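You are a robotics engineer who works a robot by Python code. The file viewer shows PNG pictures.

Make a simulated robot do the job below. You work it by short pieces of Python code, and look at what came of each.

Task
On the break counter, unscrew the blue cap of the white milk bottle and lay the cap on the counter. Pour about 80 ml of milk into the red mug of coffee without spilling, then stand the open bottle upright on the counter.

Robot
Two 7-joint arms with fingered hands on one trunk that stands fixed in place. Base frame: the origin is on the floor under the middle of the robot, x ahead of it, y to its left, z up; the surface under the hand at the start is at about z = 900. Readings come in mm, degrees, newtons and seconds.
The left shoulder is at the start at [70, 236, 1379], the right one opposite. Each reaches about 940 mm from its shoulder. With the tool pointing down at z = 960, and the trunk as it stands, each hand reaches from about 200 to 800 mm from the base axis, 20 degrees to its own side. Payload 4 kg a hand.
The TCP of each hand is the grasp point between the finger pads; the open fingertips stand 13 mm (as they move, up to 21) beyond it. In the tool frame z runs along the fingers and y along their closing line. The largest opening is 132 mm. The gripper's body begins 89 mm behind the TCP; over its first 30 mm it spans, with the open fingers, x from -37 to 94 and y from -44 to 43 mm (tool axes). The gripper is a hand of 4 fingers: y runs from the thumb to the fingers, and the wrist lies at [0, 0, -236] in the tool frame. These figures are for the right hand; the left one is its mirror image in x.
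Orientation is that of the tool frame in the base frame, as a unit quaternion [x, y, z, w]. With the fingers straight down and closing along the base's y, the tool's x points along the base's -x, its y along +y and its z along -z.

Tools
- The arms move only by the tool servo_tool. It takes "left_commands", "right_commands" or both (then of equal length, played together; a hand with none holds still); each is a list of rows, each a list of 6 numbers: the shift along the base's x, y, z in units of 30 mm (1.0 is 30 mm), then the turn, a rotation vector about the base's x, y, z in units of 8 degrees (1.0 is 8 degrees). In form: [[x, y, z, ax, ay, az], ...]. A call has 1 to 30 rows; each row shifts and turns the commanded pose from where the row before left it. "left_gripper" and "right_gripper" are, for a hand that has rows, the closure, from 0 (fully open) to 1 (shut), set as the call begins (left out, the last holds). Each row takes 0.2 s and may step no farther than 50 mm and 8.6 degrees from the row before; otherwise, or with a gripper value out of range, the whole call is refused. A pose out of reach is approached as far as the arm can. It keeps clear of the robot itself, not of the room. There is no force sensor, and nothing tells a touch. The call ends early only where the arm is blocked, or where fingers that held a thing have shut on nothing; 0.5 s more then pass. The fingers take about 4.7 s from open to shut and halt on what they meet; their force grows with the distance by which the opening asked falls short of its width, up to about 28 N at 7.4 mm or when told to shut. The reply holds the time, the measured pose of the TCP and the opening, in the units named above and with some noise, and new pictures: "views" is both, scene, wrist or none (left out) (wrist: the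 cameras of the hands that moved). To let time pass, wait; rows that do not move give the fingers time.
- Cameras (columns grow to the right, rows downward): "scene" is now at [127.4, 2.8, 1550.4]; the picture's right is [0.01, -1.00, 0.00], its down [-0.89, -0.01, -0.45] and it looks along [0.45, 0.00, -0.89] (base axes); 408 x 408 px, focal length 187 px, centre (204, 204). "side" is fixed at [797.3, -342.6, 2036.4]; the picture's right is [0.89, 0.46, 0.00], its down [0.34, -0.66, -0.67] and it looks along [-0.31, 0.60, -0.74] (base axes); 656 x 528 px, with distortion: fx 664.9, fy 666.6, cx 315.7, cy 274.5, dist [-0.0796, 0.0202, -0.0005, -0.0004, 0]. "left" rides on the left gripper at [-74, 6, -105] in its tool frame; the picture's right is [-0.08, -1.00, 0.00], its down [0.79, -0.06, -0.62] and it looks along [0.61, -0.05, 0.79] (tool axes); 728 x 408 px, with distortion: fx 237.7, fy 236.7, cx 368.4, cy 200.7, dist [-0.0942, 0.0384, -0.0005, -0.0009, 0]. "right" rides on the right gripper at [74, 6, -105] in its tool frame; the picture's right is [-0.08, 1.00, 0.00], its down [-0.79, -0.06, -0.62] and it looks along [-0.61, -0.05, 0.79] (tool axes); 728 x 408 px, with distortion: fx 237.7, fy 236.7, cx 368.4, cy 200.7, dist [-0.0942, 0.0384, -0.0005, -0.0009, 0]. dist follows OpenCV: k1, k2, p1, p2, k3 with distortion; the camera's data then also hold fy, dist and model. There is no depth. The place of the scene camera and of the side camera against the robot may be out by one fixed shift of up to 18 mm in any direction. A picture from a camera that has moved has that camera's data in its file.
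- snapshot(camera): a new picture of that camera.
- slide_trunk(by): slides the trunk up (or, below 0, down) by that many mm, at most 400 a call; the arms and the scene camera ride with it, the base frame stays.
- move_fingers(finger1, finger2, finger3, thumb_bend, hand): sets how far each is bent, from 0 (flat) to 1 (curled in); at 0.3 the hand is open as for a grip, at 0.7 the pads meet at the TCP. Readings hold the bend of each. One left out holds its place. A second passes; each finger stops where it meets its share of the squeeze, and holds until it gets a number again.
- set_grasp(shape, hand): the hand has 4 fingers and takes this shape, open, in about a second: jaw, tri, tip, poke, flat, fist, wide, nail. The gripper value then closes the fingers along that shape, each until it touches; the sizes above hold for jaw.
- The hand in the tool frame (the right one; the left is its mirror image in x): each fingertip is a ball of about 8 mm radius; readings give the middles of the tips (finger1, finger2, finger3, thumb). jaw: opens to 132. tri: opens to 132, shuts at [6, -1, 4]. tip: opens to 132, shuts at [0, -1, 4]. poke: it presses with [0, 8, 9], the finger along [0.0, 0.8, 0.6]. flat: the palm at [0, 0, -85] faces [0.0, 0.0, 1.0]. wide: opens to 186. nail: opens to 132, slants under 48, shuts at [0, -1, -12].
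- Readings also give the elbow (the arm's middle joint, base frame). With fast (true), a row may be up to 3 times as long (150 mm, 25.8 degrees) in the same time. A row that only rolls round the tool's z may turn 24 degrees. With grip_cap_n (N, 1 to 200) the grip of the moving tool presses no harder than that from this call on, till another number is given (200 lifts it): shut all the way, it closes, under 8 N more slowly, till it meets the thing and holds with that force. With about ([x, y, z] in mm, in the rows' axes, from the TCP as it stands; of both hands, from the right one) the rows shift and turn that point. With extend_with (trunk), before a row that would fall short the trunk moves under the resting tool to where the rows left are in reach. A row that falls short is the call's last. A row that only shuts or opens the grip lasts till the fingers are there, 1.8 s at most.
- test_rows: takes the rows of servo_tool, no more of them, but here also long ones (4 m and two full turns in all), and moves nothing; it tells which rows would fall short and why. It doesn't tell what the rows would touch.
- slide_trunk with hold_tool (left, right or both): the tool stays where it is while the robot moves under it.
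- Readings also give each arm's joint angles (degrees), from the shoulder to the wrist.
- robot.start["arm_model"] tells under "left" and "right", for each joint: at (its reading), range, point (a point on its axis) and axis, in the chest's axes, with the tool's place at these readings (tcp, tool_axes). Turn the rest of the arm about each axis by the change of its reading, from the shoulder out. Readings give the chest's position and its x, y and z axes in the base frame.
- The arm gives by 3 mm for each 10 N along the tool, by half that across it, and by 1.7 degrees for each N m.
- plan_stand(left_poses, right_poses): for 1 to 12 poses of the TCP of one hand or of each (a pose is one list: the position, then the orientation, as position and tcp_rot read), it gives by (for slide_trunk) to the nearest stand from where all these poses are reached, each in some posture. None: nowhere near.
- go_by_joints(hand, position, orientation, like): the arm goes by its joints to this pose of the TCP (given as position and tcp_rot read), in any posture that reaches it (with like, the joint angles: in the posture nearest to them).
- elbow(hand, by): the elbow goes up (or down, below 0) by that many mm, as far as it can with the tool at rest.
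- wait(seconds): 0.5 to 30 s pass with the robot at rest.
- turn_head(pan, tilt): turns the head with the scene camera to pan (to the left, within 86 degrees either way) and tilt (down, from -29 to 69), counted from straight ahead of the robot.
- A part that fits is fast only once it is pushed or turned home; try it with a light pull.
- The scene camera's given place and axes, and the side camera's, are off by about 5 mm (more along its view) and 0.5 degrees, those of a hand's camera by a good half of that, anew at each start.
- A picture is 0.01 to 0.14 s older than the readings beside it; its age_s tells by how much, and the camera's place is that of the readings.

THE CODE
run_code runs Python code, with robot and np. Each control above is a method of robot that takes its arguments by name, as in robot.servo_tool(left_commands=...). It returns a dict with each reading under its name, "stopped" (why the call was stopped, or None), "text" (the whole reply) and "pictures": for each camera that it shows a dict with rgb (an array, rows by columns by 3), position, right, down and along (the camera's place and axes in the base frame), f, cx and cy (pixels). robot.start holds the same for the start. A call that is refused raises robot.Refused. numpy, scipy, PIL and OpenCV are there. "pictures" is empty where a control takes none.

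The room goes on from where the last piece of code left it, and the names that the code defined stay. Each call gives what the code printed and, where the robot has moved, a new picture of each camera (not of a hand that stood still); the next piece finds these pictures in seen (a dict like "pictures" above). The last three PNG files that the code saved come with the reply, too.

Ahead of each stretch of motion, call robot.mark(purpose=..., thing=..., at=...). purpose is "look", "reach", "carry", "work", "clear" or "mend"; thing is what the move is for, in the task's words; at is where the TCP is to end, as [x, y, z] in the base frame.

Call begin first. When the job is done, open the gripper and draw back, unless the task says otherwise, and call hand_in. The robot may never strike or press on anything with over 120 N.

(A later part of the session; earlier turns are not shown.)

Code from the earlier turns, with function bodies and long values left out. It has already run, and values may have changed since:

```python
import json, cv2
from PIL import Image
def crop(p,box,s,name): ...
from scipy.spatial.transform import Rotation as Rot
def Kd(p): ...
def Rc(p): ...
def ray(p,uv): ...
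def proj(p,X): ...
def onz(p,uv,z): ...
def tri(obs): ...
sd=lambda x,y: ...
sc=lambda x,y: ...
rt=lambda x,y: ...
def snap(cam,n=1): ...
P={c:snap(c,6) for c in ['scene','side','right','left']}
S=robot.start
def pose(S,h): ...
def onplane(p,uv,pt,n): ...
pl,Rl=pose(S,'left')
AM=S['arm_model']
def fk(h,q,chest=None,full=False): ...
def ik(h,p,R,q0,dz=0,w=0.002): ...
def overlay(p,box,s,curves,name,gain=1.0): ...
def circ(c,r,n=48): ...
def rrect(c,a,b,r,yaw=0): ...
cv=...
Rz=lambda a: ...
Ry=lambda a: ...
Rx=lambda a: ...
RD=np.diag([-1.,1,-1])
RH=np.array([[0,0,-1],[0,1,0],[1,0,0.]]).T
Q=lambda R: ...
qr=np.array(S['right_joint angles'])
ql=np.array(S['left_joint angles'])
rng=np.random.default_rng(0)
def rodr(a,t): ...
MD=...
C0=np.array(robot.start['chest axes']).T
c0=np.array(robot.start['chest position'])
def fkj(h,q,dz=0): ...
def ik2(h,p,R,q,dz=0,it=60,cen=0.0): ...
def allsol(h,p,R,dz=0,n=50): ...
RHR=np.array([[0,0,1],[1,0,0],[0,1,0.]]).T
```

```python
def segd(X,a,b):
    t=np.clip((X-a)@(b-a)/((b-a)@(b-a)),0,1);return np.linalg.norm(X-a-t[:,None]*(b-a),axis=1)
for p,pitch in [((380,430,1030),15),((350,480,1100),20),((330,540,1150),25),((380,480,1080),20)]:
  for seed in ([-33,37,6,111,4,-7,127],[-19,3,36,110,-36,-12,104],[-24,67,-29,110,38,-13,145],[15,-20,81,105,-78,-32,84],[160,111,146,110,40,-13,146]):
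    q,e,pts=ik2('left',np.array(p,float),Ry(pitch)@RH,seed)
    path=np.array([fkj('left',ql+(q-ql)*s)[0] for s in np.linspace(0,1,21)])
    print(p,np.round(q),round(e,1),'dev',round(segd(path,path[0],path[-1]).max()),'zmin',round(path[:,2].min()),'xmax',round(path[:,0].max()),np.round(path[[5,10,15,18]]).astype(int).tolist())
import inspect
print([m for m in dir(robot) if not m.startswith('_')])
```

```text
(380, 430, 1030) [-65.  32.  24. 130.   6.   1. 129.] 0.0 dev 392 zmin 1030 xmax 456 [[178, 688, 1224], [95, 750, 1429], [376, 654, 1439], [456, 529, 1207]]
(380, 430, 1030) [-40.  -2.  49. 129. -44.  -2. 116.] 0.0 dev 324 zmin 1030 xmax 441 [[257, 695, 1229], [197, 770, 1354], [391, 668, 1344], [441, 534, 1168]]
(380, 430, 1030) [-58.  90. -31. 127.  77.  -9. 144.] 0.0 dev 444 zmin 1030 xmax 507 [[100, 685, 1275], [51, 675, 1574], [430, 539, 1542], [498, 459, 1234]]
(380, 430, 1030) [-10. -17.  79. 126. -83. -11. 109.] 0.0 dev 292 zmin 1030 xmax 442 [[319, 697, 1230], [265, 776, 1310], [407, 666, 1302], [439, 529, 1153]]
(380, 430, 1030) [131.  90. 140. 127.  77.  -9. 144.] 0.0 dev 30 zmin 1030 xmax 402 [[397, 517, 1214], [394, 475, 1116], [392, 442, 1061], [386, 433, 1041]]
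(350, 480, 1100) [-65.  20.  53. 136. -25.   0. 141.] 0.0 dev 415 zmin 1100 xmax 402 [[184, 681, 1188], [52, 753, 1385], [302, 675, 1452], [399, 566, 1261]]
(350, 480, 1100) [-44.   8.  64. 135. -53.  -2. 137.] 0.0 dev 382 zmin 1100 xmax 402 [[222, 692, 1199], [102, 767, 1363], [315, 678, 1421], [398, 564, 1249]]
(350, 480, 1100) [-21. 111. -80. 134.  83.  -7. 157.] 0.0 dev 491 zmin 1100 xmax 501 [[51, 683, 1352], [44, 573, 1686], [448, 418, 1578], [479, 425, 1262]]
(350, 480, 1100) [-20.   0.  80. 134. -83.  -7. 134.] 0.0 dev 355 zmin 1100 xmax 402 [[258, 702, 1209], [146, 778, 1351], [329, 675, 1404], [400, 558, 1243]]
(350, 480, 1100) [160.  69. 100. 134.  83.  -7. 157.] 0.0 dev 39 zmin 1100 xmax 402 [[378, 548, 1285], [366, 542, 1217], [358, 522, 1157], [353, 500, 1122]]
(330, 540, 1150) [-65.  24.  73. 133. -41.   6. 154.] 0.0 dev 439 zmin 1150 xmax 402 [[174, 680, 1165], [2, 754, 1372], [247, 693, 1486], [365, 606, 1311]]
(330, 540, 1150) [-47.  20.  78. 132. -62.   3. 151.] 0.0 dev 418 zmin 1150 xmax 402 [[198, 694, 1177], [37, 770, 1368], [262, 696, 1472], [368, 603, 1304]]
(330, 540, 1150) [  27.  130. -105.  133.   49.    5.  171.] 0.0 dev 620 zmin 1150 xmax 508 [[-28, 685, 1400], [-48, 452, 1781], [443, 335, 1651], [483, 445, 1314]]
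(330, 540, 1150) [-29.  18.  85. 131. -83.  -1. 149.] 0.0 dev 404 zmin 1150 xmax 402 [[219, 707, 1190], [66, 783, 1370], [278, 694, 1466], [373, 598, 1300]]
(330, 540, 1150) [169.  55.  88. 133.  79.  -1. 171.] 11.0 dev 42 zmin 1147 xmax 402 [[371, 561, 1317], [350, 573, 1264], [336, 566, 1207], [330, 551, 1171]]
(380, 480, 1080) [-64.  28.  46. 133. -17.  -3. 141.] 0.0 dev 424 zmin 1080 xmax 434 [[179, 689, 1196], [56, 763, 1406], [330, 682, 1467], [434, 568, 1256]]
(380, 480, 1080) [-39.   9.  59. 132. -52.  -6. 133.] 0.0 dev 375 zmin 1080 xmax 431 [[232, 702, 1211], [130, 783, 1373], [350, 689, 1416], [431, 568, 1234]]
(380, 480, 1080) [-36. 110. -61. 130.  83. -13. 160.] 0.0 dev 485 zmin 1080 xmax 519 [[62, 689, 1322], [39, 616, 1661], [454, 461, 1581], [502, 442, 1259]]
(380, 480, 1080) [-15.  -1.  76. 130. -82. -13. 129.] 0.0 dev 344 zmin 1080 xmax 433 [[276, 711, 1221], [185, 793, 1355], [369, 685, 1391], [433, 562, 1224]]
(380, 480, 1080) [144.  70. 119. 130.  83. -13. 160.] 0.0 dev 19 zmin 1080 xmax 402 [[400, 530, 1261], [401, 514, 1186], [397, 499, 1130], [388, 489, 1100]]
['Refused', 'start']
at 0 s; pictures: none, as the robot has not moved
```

```python
def marg(h,q): rg=MD[h]['rg']; return np.minimum(q-rg[:,0],rg[:,1]-q).min()
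fl=[160,111,140,110,40,-13,146]
for dz in (0,75):
 for pitch in (10,20,30):
  print('dz',dz,'pitch',pitch)
  for nm,p,R in [('pre',(420,422,1010),Ry(pitch)@RH),('grasp',(521,422,975),Ry(pitch)@RH),('lift',(500,400,1100),Rz(-15)@Ry(pitch)@RH),('uncapHi',(460,150,1100),Rz(-45)@Ry(pitch)@RH),('uncapHi2',(460,150,1100),Rz(-70)@Ry(pitch)@RH),('uncapLo',(450,110,990),Rz(-45)@Ry(pitch)@RH),('pour60',(526,400,1000),Rx(60)@Ry(pitch)@RH),('pour90',(526,410,1040),Rx(90)@Ry(pitch)@RH)]:
    q,e,pts=ik2('left',np.array(p,float),R,fl,dz,it=80,cen=4)
    print('   ',nm,np.round(q),round(e,1),round(marg('left',q)),np.round(pts[3]))
for p in [(460,150,1260),(450,110,1150),(480,120,1260),(480,-30,910),(440,0,910),(600,60,910)]:
    q,e,pts=ik2('right',np.array(p,float),RD,qr,0,it=80,cen=4);print(p,np.round(q),round(e,1),np.round(pts[3]))
```

```text
dz 0 pitch 10
    pre [154. 100. 128. 119.  70.  -8. 143.] 0.0 14 [  49.  573. 1294.]
    grasp [166. 112. 137. 106.  48.  -9. 146.] 0.0 4 [  55.  548. 1227.]
    lift [159.  82. 135. 122.  55.  -5. 159.] 0.0 11 [ 101.  583. 1397.]
    uncapHi [169. 105. 145. 133.  14.  -0. 138.] 0.0 1 [  75.  566. 1269.]
    uncapHi2 [169.  97. 146. 126.   8.  27. 140.] 56.1 1 [  85.  579. 1318.]
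    uncapLo [169. 124. 139. 119.   9.   5. 123.] 0.0 1 [  53.  512. 1168.]
    pour60 [168. 121. 136. 110.  57. -15.  73.] 0.0 2 [  50.  521. 1181.]
    pour90 [167. 120. 137. 112.  62. -14.  42.] 0.0 3 [  51.  527. 1190.]
dz 0 pitch 20
    pre [154.  91. 127. 126.  64. -17. 148.] 0.0 16 [  74.  582. 1344.]
    grasp [166. 105. 139. 112.  38. -19. 152.] 0.0 4 [  66.  566. 1268.]
    lift [159.  71. 137. 126.  48. -12. 167.] 0.0 5 [ 126.  571. 1458.]
    uncapHi [169.  99. 146. 138.  10.  -9. 142.] 19.0 1 [  82.  576. 1304.]
    uncapHi2 [169.  89. 146. 131.   7.  19. 141.] 68.8 1 [  94.  583. 1365.]
    uncapLo [169. 123. 144. 125.  -1.  -8. 126.] 0.0 1 [  57.  518. 1175.]
    pour60 [169. 127. 138. 114.  61. -26.  63.] 0.0 1 [  51.  502. 1156.]
    pour90 [169. 129. 138. 113.  68. -18.  30.] 0.0 1 [  48.  491. 1144.]
dz 0 pitch 30
    pre [155.  81. 129. 131.  53. -26. 157.] 0.0 13 [ 101.  583. 1398.]
    grasp [167.  98. 142. 117.  24. -27. 162.] 0.0 3 [  79.  577. 1307.]
    lift [169.  69. 134. 130.  33. -16. 171.] 16.1 1 [ 112.  567. 1479.]
    uncapHi [169.  93. 146. 143.   8. -16. 145.] 45.4 1 [  89.  581. 1338.]
    uncapHi2 [169.  81. 146. 135.   7.  13. 144.] 85.6 1 [ 103.  581. 1412.]
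    uncapLo [169. 122. 146. 130.  -6. -21. 129.] 17.9 1 [  58.  520. 1179.]
    pour60 [169. 137. 144. 116.  64. -35.  47.] 0.0 1 [  44.  457. 1112.]
    pour90 [169. 143. 145. 112.  70. -18.  16.] 0.0 1 [  41.  430. 1092.]
dz 75 pitch 10
    pre [156. 113. 129. 105.  64.  -1. 144.] 0.0 14 [  25.  546. 1303.]
    grasp [168. 124. 136.  92.  45.  -0. 145.] 0.0 2 [  49.  511. 1242.]
    lift [162.  97. 136. 112.  48.   1. 153.] 0.0 8 [  72.  577. 1386.]
    uncapHi [169. 115. 141. 122.  12.   6. 130.] 0.0 1 [  63.  543. 1291.]
    uncapHi2 [169. 109. 146. 116.  -2.  28. 129.] 53.7 1 [  71.  557. 1320.]
    uncapLo [169. 132. 138. 106.   7.  14. 118.] 0.0 1 [  46.  478. 1205.]
    pour60 [169. 131. 136.  95.  55.  -6.  75.] 0.0 1 [  46.  483. 1210.]
    pour90 [169. 129. 135.  98.  60.  -5.  45.] 0.0 1 [  47.  492. 1219.]
dz 75 pitch 20
    pre [156. 104. 128. 113.  57. -12. 147.] 0.0 14 [  44.  566. 1346.]
    grasp [168. 117. 138. 100.  36. -11. 147.] 0.0 2 [  55.  535. 1277.]
    lift [162.  89. 137. 118.  39.  -7. 159.] 0.0 8 [  88.  583. 1436.]
    uncapHi [169. 112. 146. 128.   2.  -5. 134.] 2.8 1 [  68.  551. 1307.]
    uncapHi2 [169. 104. 146. 122.  -4.  19. 131.] 64.0 1 [  77.  569. 1352.]
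    uncapLo [169. 130. 141. 112.  -0.  -0. 119.] 0.0 1 [  49.  488. 1216.]
    pour60 [169. 135. 138. 100.  57. -17.  67.] 0.0 1 [  44.  465. 1194.]
    pour90 [169. 138. 139.  99.  64.  -9.  35.] 0.0 1 [  42.  454. 1184.]
dz 75 pitch 30
    pre [157.  96. 130. 119.  47. -22. 153.] 0.0 13 [  65.  578. 1390.]
    grasp [168. 111. 141. 105.  23. -21. 154.] 0.0 2 [  65.  552. 1308.]
    lift [163.  81. 141. 122.  27. -13. 167.] 0.0 5 [ 103.  582. 1480.]
    uncapHi [169. 109. 146. 133.  -0. -15. 137.] 27.3 1 [  72.  559. 1325.]
    uncapHi2 [169.  99. 146. 127.  -5.  10. 132.] 79.2 1 [  82.  576. 1380.]
    uncapLo [169. 131. 146. 118. -10. -15. 122.] 3.9 1 [  50.  488. 1215.]
    pour60 [169. 143. 143. 102.  59. -26.  55.] 0.0 1 [  40.  430. 1167.]
    pour90 [169. 146. 143.  99.  68. -11.  27.] 8.8 1 [  38.  414. 1157.]
(460, 150, 1260) [ 134.  -15. -112.   77.  -65.   49.   95.] 0.0 [ 313. -117. 1601.]
(450, 110, 1150) [ 120.   -7. -110.   91.  -65.   30.  100.] 0.0 [ 370. -161. 1543.]
(480, 120, 1260) [ 134.  -11. -114.   79.  -66.   48.   91.] 0.0 [ 321. -139. 1602.]
(480, -30, 910) [  86.   12. -114.   91.  -65.   -4.   79.] 0.0 [ 415. -277. 1343.]
(440, 0, 910) [  86.    8. -114.   95.  -66.   -6.   87.] 0.0 [ 417. -254. 1343.]
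(600, 60, 910) [  81.  -16. -118.   35.  -68.   15.   56.] 0.0 [ 390. -111. 1316.]
at 0 s; pictures: none, as the robot has not moved
```

```python
from scipy.optimize import minimize
PITCH=12
RG=Ry(PITCH)@RH
ppre=np.array([425,424,1000.])
def plen(qa,qb,n=8):
    F=[fkj('left',qa+(qb-qa)*s) for s in np.linspace(0,1,n)]
    X=np.array([f[0] for f in F]);a=sum(np.degrees(np.linalg.norm(cv2.Rodrigues(F[i+1][1]@F[i][1].T)[0])) for i in range(n-1))
    return np.linalg.norm(np.diff(X,axis=0),axis=1).sum(),a,X
rg=MD['left']['rg']
def cost(q,q1max):
    L,a,X=plen(ql,q);T,R,_,pts=fkj('left',q)
    L2=np.linalg.norm(T-ppre);a2=np.degrees(np.linalg.norm(cv2.Rodrigues(R@RG.T)[0]))
    return L+L2+2*(a+a2)+5*max(0,segd(X,X[0],X[-1]).max()-150)+5*max(0,1080-T[2])+5*max(0,X[:,0].max()-440)+5*max(0,215-pts[3][1])
for q1max in (20,0,-20):
    b=[(lo+8,hi-8) for lo,hi in rg];b[0]=(-58,q1max);b[1]=(-12,50)
    r=minimize(cost,np.array([q1max,5,70,110,-40,0,110.]),args=(q1max,),bounds=b,method='SLSQP',options=dict(maxiter=80,eps=.05))
    q=r.x;L,a,X=plen(ql,q,9);T,R,_,pts=fkj('left',q)
    print(np.round(q),round(r.fun),round(L),round(a),T,'z',R[:,2],'x',R[:,0],'elb',pts[3],'dev',segd(X,X[0],X[-1]).max());print(np.round(X).astype(int).tolist())
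    rv=cv2.Rodrigues(RG@R.T)[0].ravel();qq=q
    for s in np.linspace(0,1,21)[1:]:
        qq,e,pts=ik2('left',T+(ppre-T)*s,Rot.from_rotvec(rv*s).as_matrix()@R,qq)
        if round(s*20)%5==0:print('     ',np.round(qq),round(e,1),np.round(pts[3]))
```

```text
[ 20.  -8.  84.  98. -33.  -6.  85.] 1401 533 214 [ 417.97  744.28 1080.  ] z [0.61 0.78 0.12] x [ 0.23 -0.03 -0.97] elb [ 192.34  218.59 1053.64] dev 149.35438858801814
[[402, 533, 1367], [406, 598, 1290], [385, 668, 1232], [355, 733, 1203], [337, 785, 1198], [340, 815, 1202], [366, 819, 1193], [400, 795, 1154], [418, 744, 1080]]
      [ 11. -13.  83. 106. -45.  -9.  91.] 0.0 [ 141.  188. 1042.]
      [  3. -16.  81. 111. -56.  -9.  95.] 0.0 [  96.  170. 1038.]
      [ -3. -18.  78. 115. -66. -10.  97.] 0.0 [  60.  160. 1040.]
      [ -8. -18.  73. 117. -75. -12.  98.] 0.0 [  35.  156. 1042.]
[ -2.  -5.  16. 117.  76. -11.  -8.] 1131 437 139 [ 345.11  609.49 1082.58] z [ 0.02  0.99 -0.15] x [-0.96 -0.03 -0.28] elb [  90.85  215.   1032.39] dev 137.6754249812328
[[402, 533, 1367], [370, 574, 1300], [330, 613, 1259], [296, 647, 1242], [280, 672, 1239], [287, 684, 1235], [311, 679, 1214], [338, 655, 1163], [345, 609, 1083]]
      [-13.  -7.  14. 131.  65. -32.   5.] 0.0 [  23.  203. 1036.]
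      [-33.   3.  16. 137.  35. -44.  53.] 0.0 [ -92.  265. 1073.]
      [-48.  16.  23. 133.   4. -27. 103.] 0.0 [-155.  346. 1138.]
      [-48.  22.  23. 121.  -6.   2. 120.] 0.0 [-149.  375. 1147.]
[-20.  -8.  77. 110. -28.   9.  70.] 1555 611 241 [ 246.27  711.68 1079.98] z [0.71 0.69 0.12] x [-0.37  0.51 -0.77] elb [ -42.09  216.08 1050.37] dev 152.08751699678834
[[402, 533, 1367], [379, 595, 1263], [318, 659, 1194], [249, 718, 1172], [204, 763, 1186], [197, 788, 1209], [221, 788, 1209], [250, 762, 1165], [246, 712, 1080]]
      [-23. -12.  73. 117. -36.   4.  79.] 0.0 [ -55.  192. 1057.]
      [-24. -14.  68. 121. -43.  -1.  88.] 0.0 [ -62.  182. 1062.]
      [-24. -13.  62. 122. -50.  -4.  96.] 0.0 [ -59.  185. 1060.]
      [-22. -11.  56. 119. -57.  -6. 103.] 0.0 [ -45.  194. 1053.]
at 0 s; pictures: none, as the robot has not moved
```

```python
def torows(p0,R0,way):
    rows=[]
    for p,R in way:
        p=np.array(p,float);rows.append([float(v) for v in np.r_[(p-p0)/30,np.degrees(Rot.from_matrix(R@R0.T).as_rotvec())/8]]);p0,R0=p,R
    return rows
RG=Ry(10)@RH
way=[((400,480,1150),Ry(45)@RH),((420,424,1000),RG),((521,422,975),RG),((515,420,1095),Rz(-10)@RG),((460,130,1095),Rz(-40)@RG),((526,420,1060),Rx(20)@RG),((526,400,1000),Rx(60)@RG),((526,410,1040),Rx(90)@RG)]
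print(Ry(90)@RH, Rl)
r=robot.test_rows(left_commands=torows(pl,Rl,way));print(r['text']);print(r.keys())
def bestmarg(h,p,R,seed,dz=0):
    rg=MD[h]['rg'];q,e,_=ik2(h,np.array(p,float),R,seed,dz)
    def eq(x):
        T,RR,_,_=fkj(h,x[:7],dz);return np.r_[T-p,300*cv2.Rodrigues(R@RR.T)[0].ravel()]
    r=minimize(lambda x:-x[7],np.r_[q,0],method='SLSQP',constraints=[dict(type='eq',fun=eq),dict(type='ineq',fun=lambda x:np.r_[x[:7]-rg[:,0]-x[7],rg[:,1]-x[:7]-x[7]])],options=dict(maxiter=100,eps=1e-2))
    return np.round(r.x),round(np.linalg.norm(eq(r.x)),1)
for dz in (0,60):
  for p,R in way[1:]: print(dz,p,bestmarg('left',p,R,fl,dz))
```

```text
[[-1.  0.  0.]
 [ 0.  1.  0.]
 [-0.  0. -1.]] [[-1. -0. -0.]
 [ 0.  1. -0.]
 [ 0. -0. -1.]]
left hand would fall short: row 2, 3, 4, 5, 6, 7, 8 (row 2: joint 5, 7 at its end (1 is at the shoulder); short by 124.0 mm and 27.0 degrees; another posture of the arm reaches the last pose; with extend_with the robot looks for a place from which the rows are in reach)
left fingertips at the last pose, as now bent (base frame): [[533.0, 387.0, 1116.0], [529.0, 410.0, 1116.0], [525.0, 433.0, 1116.0], [528.0, 410.0, 966.0]]
dict_keys(['stopped', 'text', 'left hand would fall short', 'left fingertips at the last pose, as now bent (base frame)', 'pictures'])
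0 (420, 424, 1000) (array([151., 102., 131., 117.,  68.,  -6., 144.,  16.]), np.float64(0.0))
0 (521, 422, 975) (array([163., 114., 140., 106.,  47.,  -8., 145.,   7.]), np.float64(0.0))
0 (515, 420, 1095) (array([160.,  85., 137., 120.,  53., -10., 159.,  10.]), np.float64(0.0))
0 (460, 130, 1095) (array([168., 113., 145., 135.,  14.,  -8., 131.,   2.]), np.float64(0.0))
0 (526, 420, 1060) (array([163., 102., 140., 120.,  52., -21., 125.,   7.]), np.float64(0.0))
0 (526, 400, 1000) (array([164., 123., 141., 110.,  54., -14.,  71.,   6.]), np.float64(0.0))
0 (526, 410, 1040) (array([164., 121., 141., 113.,  60., -13.,  41.,   6.]), np.float64(0.0))
60 (420, 424, 1000) (array([154., 112., 131., 106.,  63.,  -1., 144.,  16.]), np.float64(0.0))
60 (521, 422, 975) (array([165., 124., 142.,  95.,  43.,  -1., 143.,   5.]), np.float64(0.0))
60 (515, 420, 1095) (array([161.,  97., 138., 112.,  48.,  -4., 154.,   9.]), np.float64(0.0))
60 (460, 130, 1095) (array([166., 120., 143., 127.,  13.,  -2., 125.,   4.]), np.float64(0.0))
60 (526, 420, 1060) (array([164., 113., 141., 111.,  49., -14., 122.,   6.]), np.float64(0.0))
60 (526, 400, 1000) (array([165., 132., 142.,  99.,  51.,  -5.,  73.,   5.]), np.float64(0.0))
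60 (526, 410, 1040) (array([165., 130., 142., 102.,  56.,  -5.,  42.,   5.]), np.float64(0.0))
at 0 s; pictures: scene, side
```

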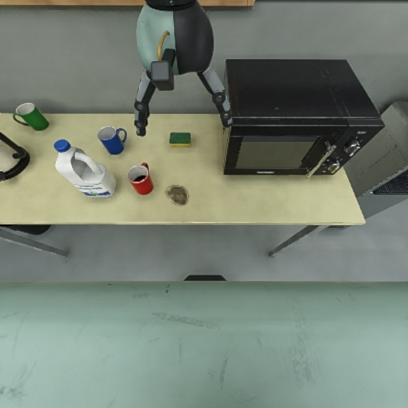

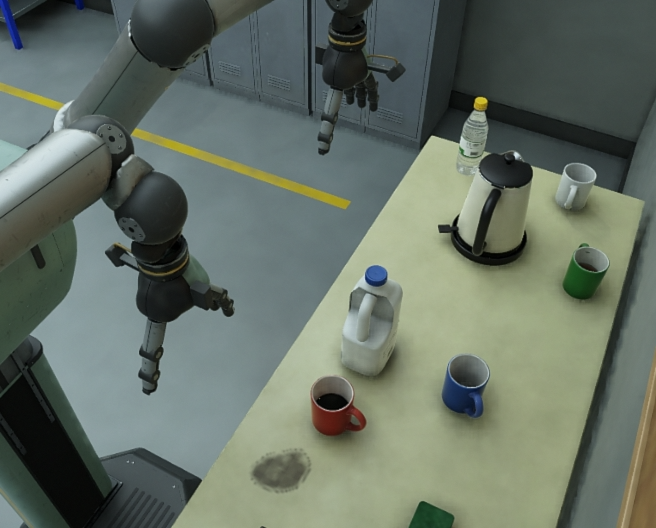

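```python
ppre=np.array([415,435,1050.])
def cost(q):
    L,a,X=plen(ql,q);T,R,_,pts=fkj('left',q)
    L2=np.linalg.norm(T-ppre);a2=np.degrees(np.linalg.norm(cv2.Rodrigues(R@RG.T)[0]))
    return L+L2+2*(a+a2)+5*max(0,segd(X,X[0],X[-1]).max()-170)+5*max(0,1080-T[2])+5*max(0,X[:,0].max()-440)+5*max(0,245-pts[3][1])
for q1max,q7min in ((20,-100),(5,-100),(20,40)):
    b=[(lo+10,hi-10) for lo,hi in rg];b[0]=(-58,q1max);b[1]=(-12,50);b[6]=(q7min,150)
    r=minimize(cost,np.array([0,3,16,117,70,-11,max(q7min,0.)]),bounds=b,method='SLSQP',options=dict(maxiter=100,eps=.05))
    q=r.x;L,a,X=plen(ql,q,9);T,R,_,pts=fkj('left',q)
    print(np.round(q),round(r.fun),round(L),round(a),T,'z',R[:,2],'x',R[:,0],'elb',pts[3],'dev',segd(X,X[0],X[-1]).max());print(np.round(X).astype(int).tolist())
    print('elbows',[np.round(fkj('left',ql+(q-ql)*s)[3][3]).astype(int).tolist() for s in (.25,.5,.75)])
    rv=cv2.Rodrigues(RG@R.T)[0].ravel();qq=q
    for s in np.linspace(0,1,21)[1:]:
        qq,e,pts=ik2('left',T+(ppre-T)*s,Rot.from_rotvec(rv*s).as_matrix()@R,qq)
        if round(s*20)%5==0:print('     ',np.round(qq),round(e,1),np.round(pts[3]))
```

```text
[  20.   -3.   52.  128.   68. -105.  -13.] 882 457 117 [ 435.4   555.27 1098.97] z [ 0.76  0.22 -0.61] x [-0.59 -0.14 -0.8 ] elb [ 207.75  244.6  1059.5 ] dev 155.91467645346452
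[[402, 533, 1367], [428, 563, 1286], [433, 607, 1221], [425, 654, 1180], [417, 692, 1161], [418, 706, 1158], [429, 689, 1153], [441, 638, 1134], [435, 555, 1099]]
elbows [[395, 255, 1506], [415, 253, 1331], [347, 249, 1168]]
      [  26.  -10.   62.  130.   74. -109.  -33.] 0.0 [ 237.  200. 1076.]
      [  43.  -19.   85.  131.   59. -114.  -46.] 0.0 [ 304.  154. 1135.]
      [  87.   -6.  139.  131.   -5. -114.  -42.] 17.3 [ 407.  190. 1301.]
      [  91.   -5.  146.  130.   -5. -114.  -52.] 53.1 [ 413.  188. 1332.]
[  5.  -0.  24. 111.  74. -20.  -0.] 1127 439 132 [ 358.29  661.9  1080.  ] z [-0.    0.97 -0.24] x [-0.9  -0.11 -0.43] elb [ 129.29  245.52 1036.33] dev 126.99237646211591
[[402, 533, 1367], [379, 576, 1299], [345, 619, 1254], [313, 659, 1231], [294, 691, 1224], [297, 711, 1220], [318, 715, 1202], [345, 699, 1156], [358, 662, 1080]]
elbows [[401, 258, 1488], [408, 256, 1293], [307, 252, 1124]]
      [ -8.  -4.  23. 129.  61. -40.  13.] 0.0 [  50.  224. 1032.]
      [-31.   3.  27. 137.  18. -49.  69.] 0.0 [ -86.  268. 1070.]
      [-46.  11.  34. 136. -10. -27. 111.] 0.0 [-153.  321. 1127.]
      [-48.  15.  34. 127. -18.   1. 122.] 0.0 [-159.  341. 1139.]
[ 15.  -1.  24. 113.  74. -35.  40.] 1096 449 141 [ 439.47  641.14 1098.39] z [ 0.2   0.89 -0.42] x [-0.24 -0.37 -0.9 ] elb [ 188.24  244.99 1051.84] dev 147.14688572135128
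[[402, 533, 1367], [388, 576, 1305], [363, 622, 1262], [341, 664, 1242], [332, 699, 1236], [344, 718, 1234], [375, 717, 1218], [414, 692, 1175], [439, 641, 1098]]
elbows [[396, 258, 1502], [414, 256, 1323], [339, 252, 1158]]
      [ -7.  -1.  22. 128.  49. -46.  62.] 0.0 [  59.  239. 1031.]
      [-30.   4.  27. 134.  11. -40. 102.] 0.0 [ -76.  276. 1066.]
      [-43.  11.  31. 133.  -6. -20. 120.] 0.0 [-142.  316. 1115.]
      [-49.  17.  32. 127. -15.   2. 123.] 0.0 [-161.  352. 1147.]
at 0 s; pictures: none, as the robot has not moved
```

```python
for q in ([-8,4,22,120,60,-25,60],[0,2,20,120,70,-25,50],[0,2,15,120,65,-25,55],[5,2,15,118,62,-28,55],[-5,2,15,122,68,-25,50],[0,3,10,120,60,-25,55]):
    q=np.array(q,float);L,a,X=plen(ql,q,13);T,R,_,pts=fkj('left',q)
    print(q,round(cost(q)),T,'z',R[:,2],'x',R[:,0],'elb',pts[3],'dev',round(segd(X,X[0],X[-1]).max()),X.max(0))
    rv=cv2.Rodrigues(RG@R.T)[0].ravel();qq=q
    for s in np.linspace(0,1,21)[1:]:
        qq,e,pts=ik2('left',T+(ppre-T)*s,Rot.from_rotvec(rv*s).as_matrix()@R,qq)
        if round(s*20)%10==0:print('     ',np.round(qq),round(e,1),np.round(pts[3]))
```

```text
[ -8.   4.  22. 120.  60. -25.  60.] 1404 [ 374.2   661.49 1116.54] z [ 0.25  0.96 -0.11] x [-0.24 -0.05 -0.97] elb [  51.07  271.58 1033.57] dev 188 [ 402.18  746.81 1367.36]
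      [-42.  13.  22. 133.  24. -26. 103.] 0.0 [-134.  324. 1112.]
      [-56.  29.  25. 128.   1.   2. 127.] 0.0 [-163.  414. 1192.]
[  0.   2.  20. 120.  70. -25.  50.] 1217 [ 377.    648.96 1123.36] z [ 0.16  0.97 -0.18] x [-0.23 -0.14 -0.96] elb [  99.86  258.46 1033.18] dev 164 [ 402.18  724.97 1367.36]
      [-40.  13.  19. 135.  30. -31.  99.] 0.0 [-124.  323. 1104.]
      [-58.  31.  24. 128.   4.   2. 128.] 0.0 [-160.  425. 1200.]
[  0.   2.  15. 120.  65. -25.  55.] 1434 [ 433.32  616.14 1134.01] z [ 0.31  0.94 -0.14] x [-0.18 -0.09 -0.98] elb [ 100.68  255.85 1033.09] dev 205 [ 433.32  728.18 1367.36]
      [-38.  15.  17. 134.  27. -29. 101.] 0.0 [-111.  334. 1099.]
      [-58.  31.  24. 128.   4.   2. 128.] 0.0 [-161.  424. 1199.]
[  5.   2.  15. 118.  62. -28.  55.] 1678 [ 475.25  610.11 1149.09] z [ 0.38  0.91 -0.16] x [-0.15 -0.1  -0.98] elb [ 130.8   255.84 1037.05] dev 214 [ 475.25  735.46 1367.36]
      [-34.  14.  20. 133.  21. -31. 103.] 0.0 [ -94.  328. 1086.]
      [-55.  27.  26. 128.  -1.   2. 127.] 0.0 [-164.  404. 1184.]
[ -5.   2.  15. 122.  68. -25.  50.] 1355 [ 394.87  617.86 1111.77] z [ 0.26  0.95 -0.17] x [-0.3  -0.09 -0.95] elb [  70.33  255.85 1031.77] dev 194 [ 402.18  722.35 1367.36]
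      [-42.  16.  16. 135.  30. -30.  99.] 0.0 [-127.  340. 1112.]
      [-59.  33.  23. 128.   7.   2. 129.] 0.0 [-158.  435. 1207.]
[  0.   3.  10. 120.  60. -25.  55.] 1856 [ 485.7   578.58 1149.84] z [ 0.46  0.88 -0.09] x [-0.2   0.   -0.98] elb [ 101.28  259.23 1033.35] dev 232 [ 485.7   733.34 1367.36]
      [-36.  17.  16. 133.  25. -28. 101.] 0.0 [ -98.  346. 1096.]
      [-57.  30.  24. 128.   4.   2. 128.] 0.0 [-161.  422. 1198.]
at 0 s; pictures: none, as the robot has not moved
```

```python
def show(S):
    for h in ('left','right'):
        print(h,S[h+'_position'],S[h+'_tcp_rot'],'w',S[h+'_width'],'q',S[h+'_joint angles'],'tips',S[h+'_fingertips'])
    print('t',S['time_s'],'stopped',S['stopped'],'chest',S['chest position'])
qm=[0,2,20,120,70,-25,50]
T,R,_,_=fkj('left',np.array(qm,float));u,_,vt=np.linalg.svd(R);R=u@vt
robot.mark(purpose='reach',thing='white milk bottle',at=[415,435,1050])
try:
    S=robot.go_by_joints(hand='left',position=[float(v) for v in T],orientation=[float(v) for v in Q(R)],like=qm);show(S)
    print(robot.test_rows(left_commands=torows(*pose(S,'left'),[(ppre,RG),((515,440,1045),RG),((510,430,1165),RG),((460,130,1165),Rz(-40)@RG)]))['text'])
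except robot.Refused as e: print('refused',e)
```

```text
refused it found no way there; nothing moved
at 0 s; pictures: scene, side
```

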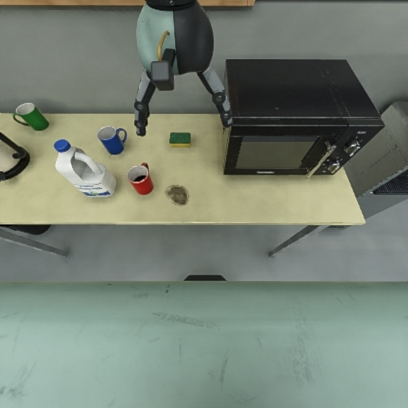

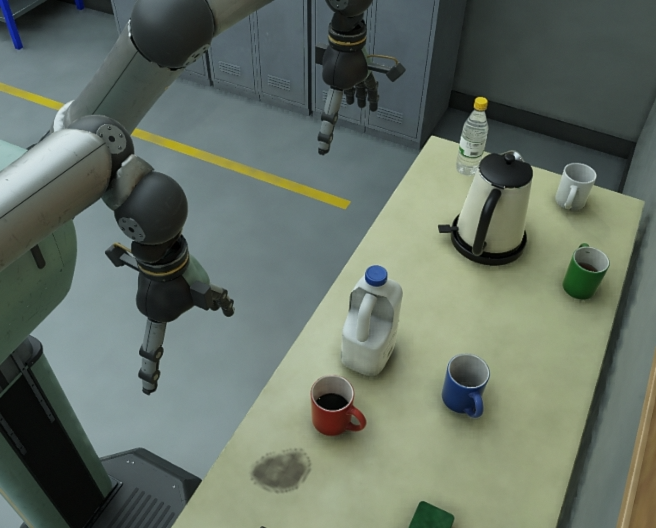

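```python
cands=[]
for q2min,dmax in ((10,160),(18,160),(10,120),(18,120),(28,150)):
    def cost2(q):
        L,a,X=plen(ql,q);T,R,_,pts=fkj('left',q)
        L2=np.linalg.norm(T-ppre);a2=np.degrees(np.linalg.norm(cv2.Rodrigues(R@RG.T)[0]))
        return L+L2+2*(a+a2)+5*max(0,segd(X,X[0],X[-1]).max()-dmax)+5*max(0,1080-T[2])+5*max(0,X[:,0].max()-430)
    b=[(lo+10,hi-10) for lo,hi in rg];b[0]=(-58,5);b[1]=(q2min,50);b[5]=(-45,45);b[6]=(20,150)
    r=minimize(cost2,np.array([0,q2min,16,117,70,-11,30.]),bounds=b,method='SLSQP',options=dict(maxiter=100,eps=.05))
    q=r.x;L,a,X=plen(ql,q,13);T,R,_,pts=fkj('left',q);cands.append(q)
    print(np.round(q),round(r.fun),T,'z',R[:,2],'x',R[:,0],'elb',pts[3],'dev',round(segd(X,X[0],X[-1]).max()),X.max(0),X.min(0))
    rv=cv2.Rodrigues(RG@R.T)[0].ravel();qq=q
    for s in np.linspace(0,1,21)[1:]:
        qq,e,pts=ik2('left',T+(ppre-T)*s,Rot.from_rotvec(rv*s).as_matrix()@R,qq)
        if round(s*20)%10==0:print('     ',np.round(qq),round(e,1),np.round(pts[3]))
```

```text
[  5.  10.  24. 112.  74. -45.  20.] 1196 [ 391.65  690.13 1080.  ] z [ 0.17  0.89 -0.42] x [-0.69 -0.2  -0.7 ] elb [ 128.51  308.6  1043.9 ] dev 155 [ 402.18  760.51 1367.36] [ 296.57  533.27 1080.  ]
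      [-28.   2.  41. 134. -10. -46.  99.] 0.0 [ -72.  268. 1063.]
      [-41.   5.  42. 127. -32.  -0. 118.] 0.0 [-135.  288. 1103.]
[  5.  18.  27. 102.  74. -45.  30.] 1287 [ 361.01  757.24 1079.99] z [ 0.03  0.92 -0.38] x [-0.64 -0.28 -0.72] elb [ 126.75  356.33 1057.64] dev 136 [ 402.18  799.2  1367.36] [ 285.69  533.27 1079.99]
      [-27.   2.  43. 132.  -8. -46.  98.] 0.0 [ -67.  270. 1061.]
      [-40.   5.  42. 127. -33.  -0. 118.] 0.0 [-133.  284. 1101.]
[  5.  10.  27. 105.  74. -32.  23.] 1229 [ 344.6   729.05 1080.  ] z [-0.02  0.96 -0.29] x [-0.69 -0.23 -0.69] elb [ 127.72  310.17 1044.11] dev 120 [ 402.18  765.85 1367.36] [ 282.67  533.27 1080.  ]
      [-33.   6.  33. 134.  10. -45.  90.] 0.0 [ -97.  288. 1078.]
      [-48.  14.  34. 127. -19.   1. 122.] 0.0 [-158.  338. 1137.]
[  5.  18.  26.  95.  74. -33.  27.] 1315 [ 344.3   774.94 1080.  ] z [-0.07  0.97 -0.24] x [-0.75 -0.21 -0.62] elb [ 126.99  355.87 1057.51] dev 123 [ 402.18  800.47 1367.36] [ 282.51  533.27 1080.  ]
      [-32.   7.  36. 132.   9. -46.  88.] 0.0 [ -88.  299. 1076.]
      [-46.  12.  36. 127. -22.   1. 121.] 0.0 [-155.  327. 1130.]
[  5.  28.  26.  87.  74. -45.  22.] 1392 [ 327.35  829.13 1080.  ] z [-0.12  0.94 -0.32] x [-0.85 -0.27 -0.46] elb [ 124.71  410.75 1083.29] dev 116 [ 402.18  846.76 1367.36] [ 281.65  533.27 1080.  ]
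      [-13.  -4.  57. 130. -22. -53.  84.] 0.0 [   7.  238. 1037.]
      [-24.  -9.  59. 126. -58.  -5. 112.] 0.0 [ -55.  209. 1056.]
at 0 s; pictures: none, as the robot has not moved
```

```python
robot.mark(purpose='reach',thing='white milk bottle',at=[415,435,1050])
for i in (2,0,1,3,4):
    qm=[float(v) for v in cands[i]]
    T,R,_,_=fkj('left',np.array(qm,float));u,_,vt=np.linalg.svd(R);R=u@vt
    try:
        S=robot.go_by_joints(hand='left',position=[float(v) for v in T],orientation=[float(v) for v in Q(R)],like=qm);print(i);show(S)
        print(robot.test_rows(left_commands=torows(*pose(S,'left'),[(ppre,RG),((515,440,1045),RG),((510,430,1165),RG),((460,130,1165),Rz(-40)@RG)]))['text'])
        break
    except robot.Refused as e: print(i,'refused',e)
```

```text
2
left [344.2, 729.3, 1081.1] [-0.323, 0.736, 0.552, 0.222] w 131.6 q [22.0, -9.7, 51.9, 109.5, 49.0, -18.8, 9.6] tips [[-23.2, 73.8, 5.7], [-0.1, 73.6, 5.0], [23.3, 74.2, 4.7], [0.3, -75.4, 3.9]]
right [409.0, 44.6, 1329.2] [-0.001, 1.0, -0.001, -0.001] w 131.8 q [134.8, 5.8, -94.5, 97.7, -83.8, 44.1, 92.6] tips [[22.9, 74.1, 4.7], [0.5, 74.0, 5.6], [-23.6, 74.2, 4.9], [-0.1, -74.7, 4.1]]
t 5.7 stopped None chest [4.2, 1.6, 1379.4]
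every row is in reach
left fingertips at the last pose, as now bent (base frame): [[515.0, 181.0, 1185.0], [512.0, 183.0, 1163.0], [509.0, 186.0, 1140.0], [414.0, 69.0, 1164.0]]
at 6 s; pictures: scene, left, side
```

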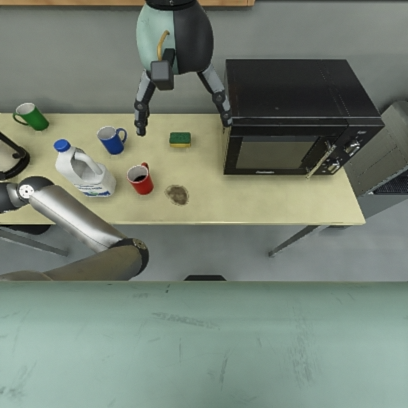

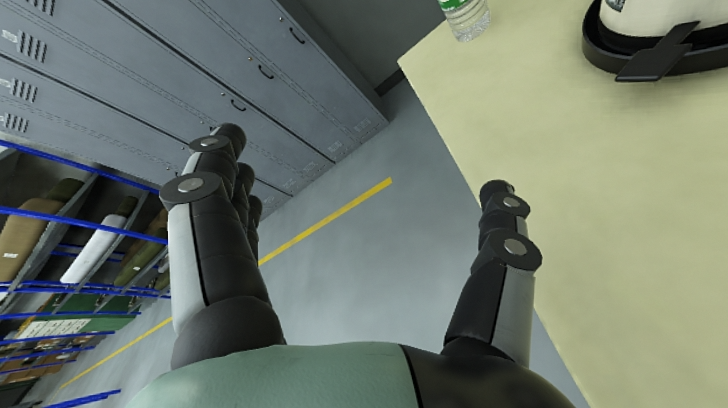

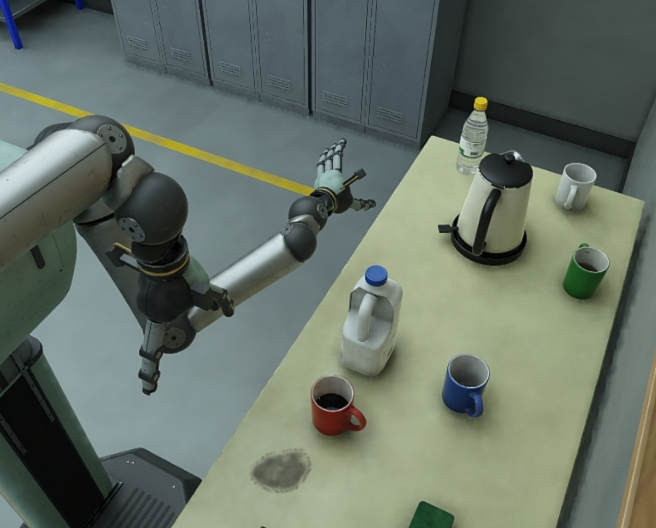

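```python
from scipy.spatial.transform import Slerp
CMD={h:pose(S,h) for h in ('left','right')}
def ease(n,a=.25):
    t=(np.arange(n)+.5)/n;v=np.minimum(1,np.minimum(t,1-t)/a);return np.cumsum(v)/v.sum()
def lin(a,b,n):
    rv=Rot.from_matrix(b[1]@a[1].T).as_rotvec()
    return [(a[0]+(np.array(b[0])-a[0])*s,Rot.from_rotvec(rv*s).as_matrix()@a[1]) for s in ease(n)]
def go(left=None,right=None,views='none',**kw):
    global S
    a={}
    if left is not None:a['left_commands']=torows(*CMD['left'],left)
    if right is not None:a['right_commands']=torows(*CMD['right'],right)
    S=robot.servo_tool(views=views,**a,**kw)
    for h,w in (('left',left),('right',right)):
        if w is not None:
            CMD[h]=(np.array(w[-1][0],float),w[-1][1])
            if S['stopped']: CMD[h]=pose(S,h)
    if S['stopped']:print('STOPPED',S['text'])
    return S
def err(h):
    p,R=pose(S,h);return p-CMD[h][0],np.degrees(Rot.from_matrix(R@CMD[h][1].T).as_rotvec())
ppre=np.array([425,435,1055.])
w=lin(CMD['left'],(ppre,RG),20)
qq=np.array(S['left_joint angles']);mx=0
for p,R in w:
    qq,e,pts=ik2('left',p,R,qq);X=p+np.array([[0,-85,13],[-33,82,13],[33,82,13],[-94,6,-89]])@R.T;mx=max(mx,X[:,0].max())
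print(mx,qq,e)
t=robot.test_rows(left_commands=torows(*CMD['left'],w))['text'];print(t)
if mx<465 and t.startswith('every'):
    go(left=w);show(S);print(err('left'),S['left_elbow'])
```

```text
443.53289065216745 [-22.28  -8.33  58.22 125.71 -58.46  -6.57 112.06] 0.018701970955604955
every row is in reach
left fingertips at the last pose, as now bent (base frame): [[435.0, 509.0, 1076.0], [431.0, 509.0, 1053.0], [427.0, 509.0, 1030.0], [429.0, 359.0, 1054.0]]
left [424.6, 433.4, 1055.8] [0.001, 0.765, -0.002, 0.644] w 131.7 q [-35.0, 1.3, 45.8, 127.3, -40.4, -2.5, 117.0] tips [[-23.2, 73.8, 5.7], [-0.1, 73.6, 5.0], [23.3, 74.2, 4.7], [0.3, -75.4, 3.9]]
right [409.0, 44.5, 1329.1] [-0.001, 1.0, -0.001, -0.001] w 131.8 q [134.8, 5.7, -94.7, 97.4, -83.7, 44.1, 92.3] tips [[22.9, 74.1, 4.7], [0.5, 74.0, 5.6], [-23.6, 74.2, 4.9], [-0.1, -74.7, 4.1]]
t 9.9 stopped None chest [3.3, 1.0, 1378.9]
(array([-0.4, -1.6,  0.8]), array([-0.1 , -0.18, -0.24])) [-111.3, 267.7, 1082.4]
at 10 s; pictures: scene, left, side
```

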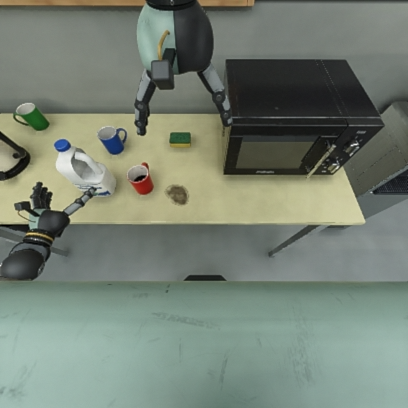

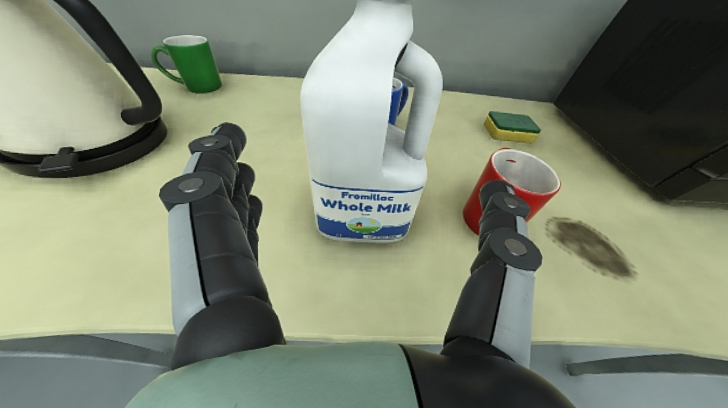

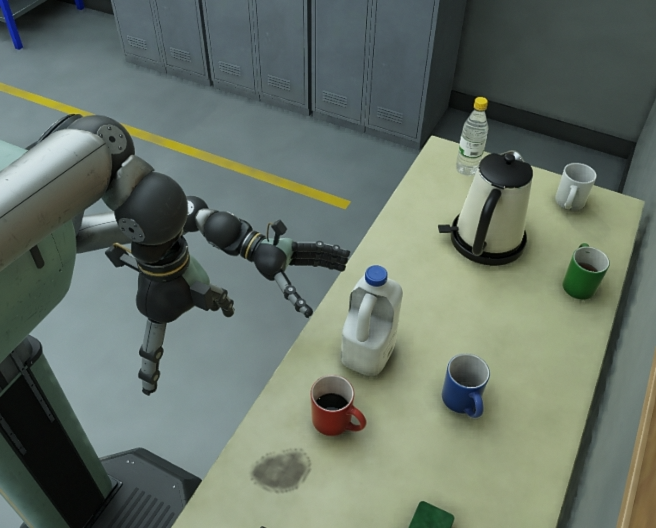

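```python
P1={c:snap(c,4) for c in ['scene','side','right','left']};S1=S
def rectx(p,x,y0,y1,z0,z1,s=3):
    Y,Z=np.meshgrid(np.arange(y1,y0,-1/s),np.arange(z1,z0,-1/s))
    uv=proj(p,np.c_[np.full(Y.size,x),Y.ravel(),Z.ravel()]).reshape(*Y.shape,2).astype(np.float32)
    im=np.clip(cv2.remap(p['rgb'].astype(np.float32),uv[...,0],uv[...,1],cv2.INTER_CUBIC),0,255).astype(np.uint8).copy()
    for y in range(int(np.ceil(y0/20)*20),y1,20):
        c=int((y1-y)*s);cv2.putText(im,str(y),(c-12,12),0,.4,(255,0,0))
        for z in range(int(np.ceil(z0/20)*20),z1,20):
            r=int((z1-z)*s);cv2.drawMarker(im,(c,r),(255,0,0),0,6);cv2.putText(im,str(z),(0,r+4),0,.4,(255,0,0))
    return im
Image.fromarray(np.hstack([rectx(P1['left'],481,350,500,890,1150,3.5),rectx(P1['left'],524,350,500,890,1150,3.5)])).save('a.png')
def tipsW(S,h):
    p,R=pose(S,h);return p+np.array(S[h+'_fingertips'])@R.T
tl=[[t] for t in tipsW(S,'left')]
cv=[rrect([524,422,z],43,52,14,0) for z in (905,1005,1080)]+[circ([526,247,995],39)]
_=overlay(P1['left'],(150,0,600,300),2.5,cv+tl,'b.png')
a=overlay(P1['side'],(260,220,420,380),4,tl,None,1.3);b=overlay(P1['scene'],(10,130,138,258),5,tl,None)
Image.fromarray(np.hstack([a,b])).save('c.png')
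```

```text
at 10 s; pictures: a.png, b.png, c.png
```

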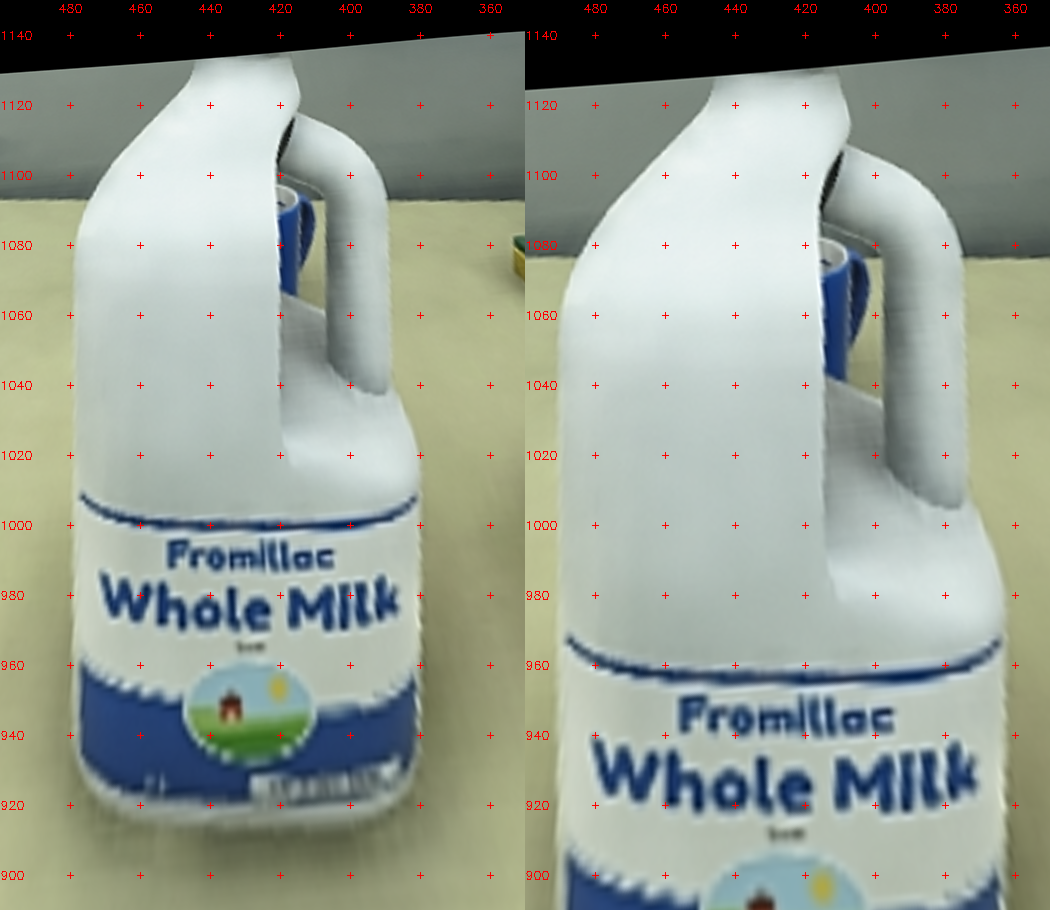

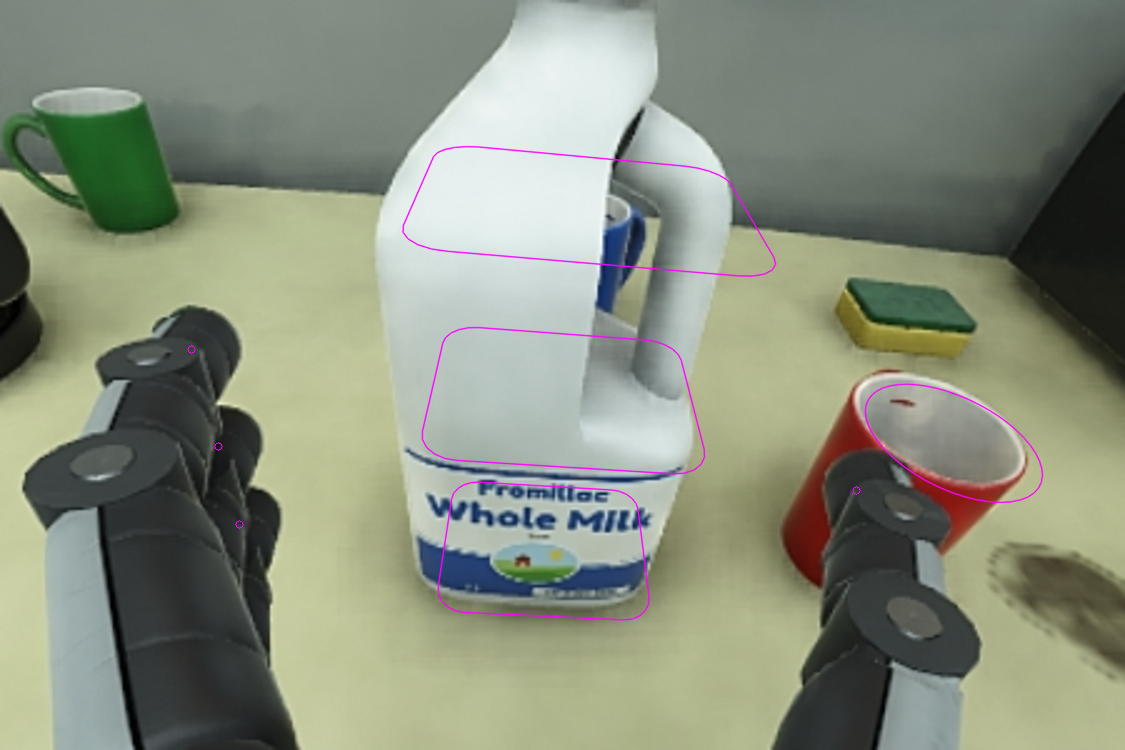

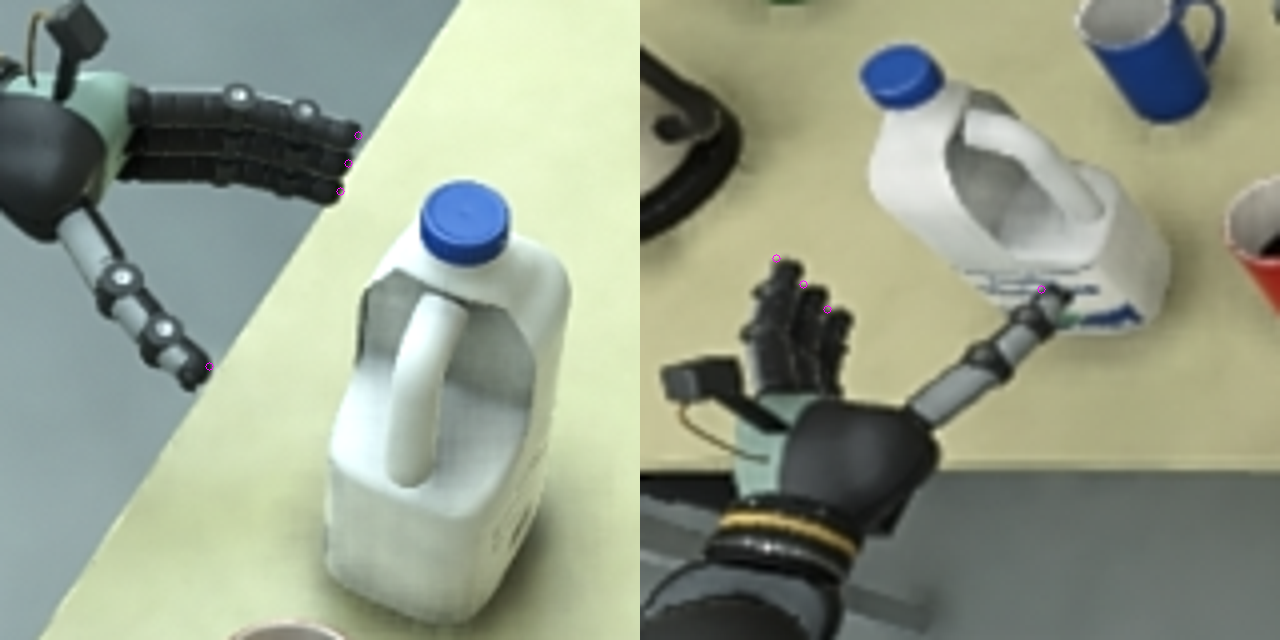

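```python
def tile(p,c,half,s,gain=1.): return overlay(p,(c[0]-half,c[1]-half,c[0]+half,c[1]+half),s,[],None,gain)
Image.fromarray(np.vstack([np.hstack([tile(P1['left'],(515,127),36,7),tile(P['right'],(403,210),36,7)]),np.hstack([tile(P['scene'],(180,140),36,7),tile(P['side'],(432,492),36,7,1.4)])])).save('a.png')
Image.fromarray(np.vstack([np.hstack([tile(P1['left'],(522,180),42,6),tile(P['right'],(470,130),42,6)]),np.hstack([tile(P['scene'],(130,160),42,6),tile(P['side'],(335,405),42,6,1.4)])])).save('b.png')
Image.fromarray(np.vstack([np.hstack([tile(P1['left'],(188,60),36,7),tile(P['right'],(638,230),36,7)]),np.hstack([tile(P['scene'],(36,118),36,7),tile(P['side'],(588,268),36,7,1.4)])])).save('c.png')
```

```text
at 10 s; pictures: a.png, b.png, c.png
```

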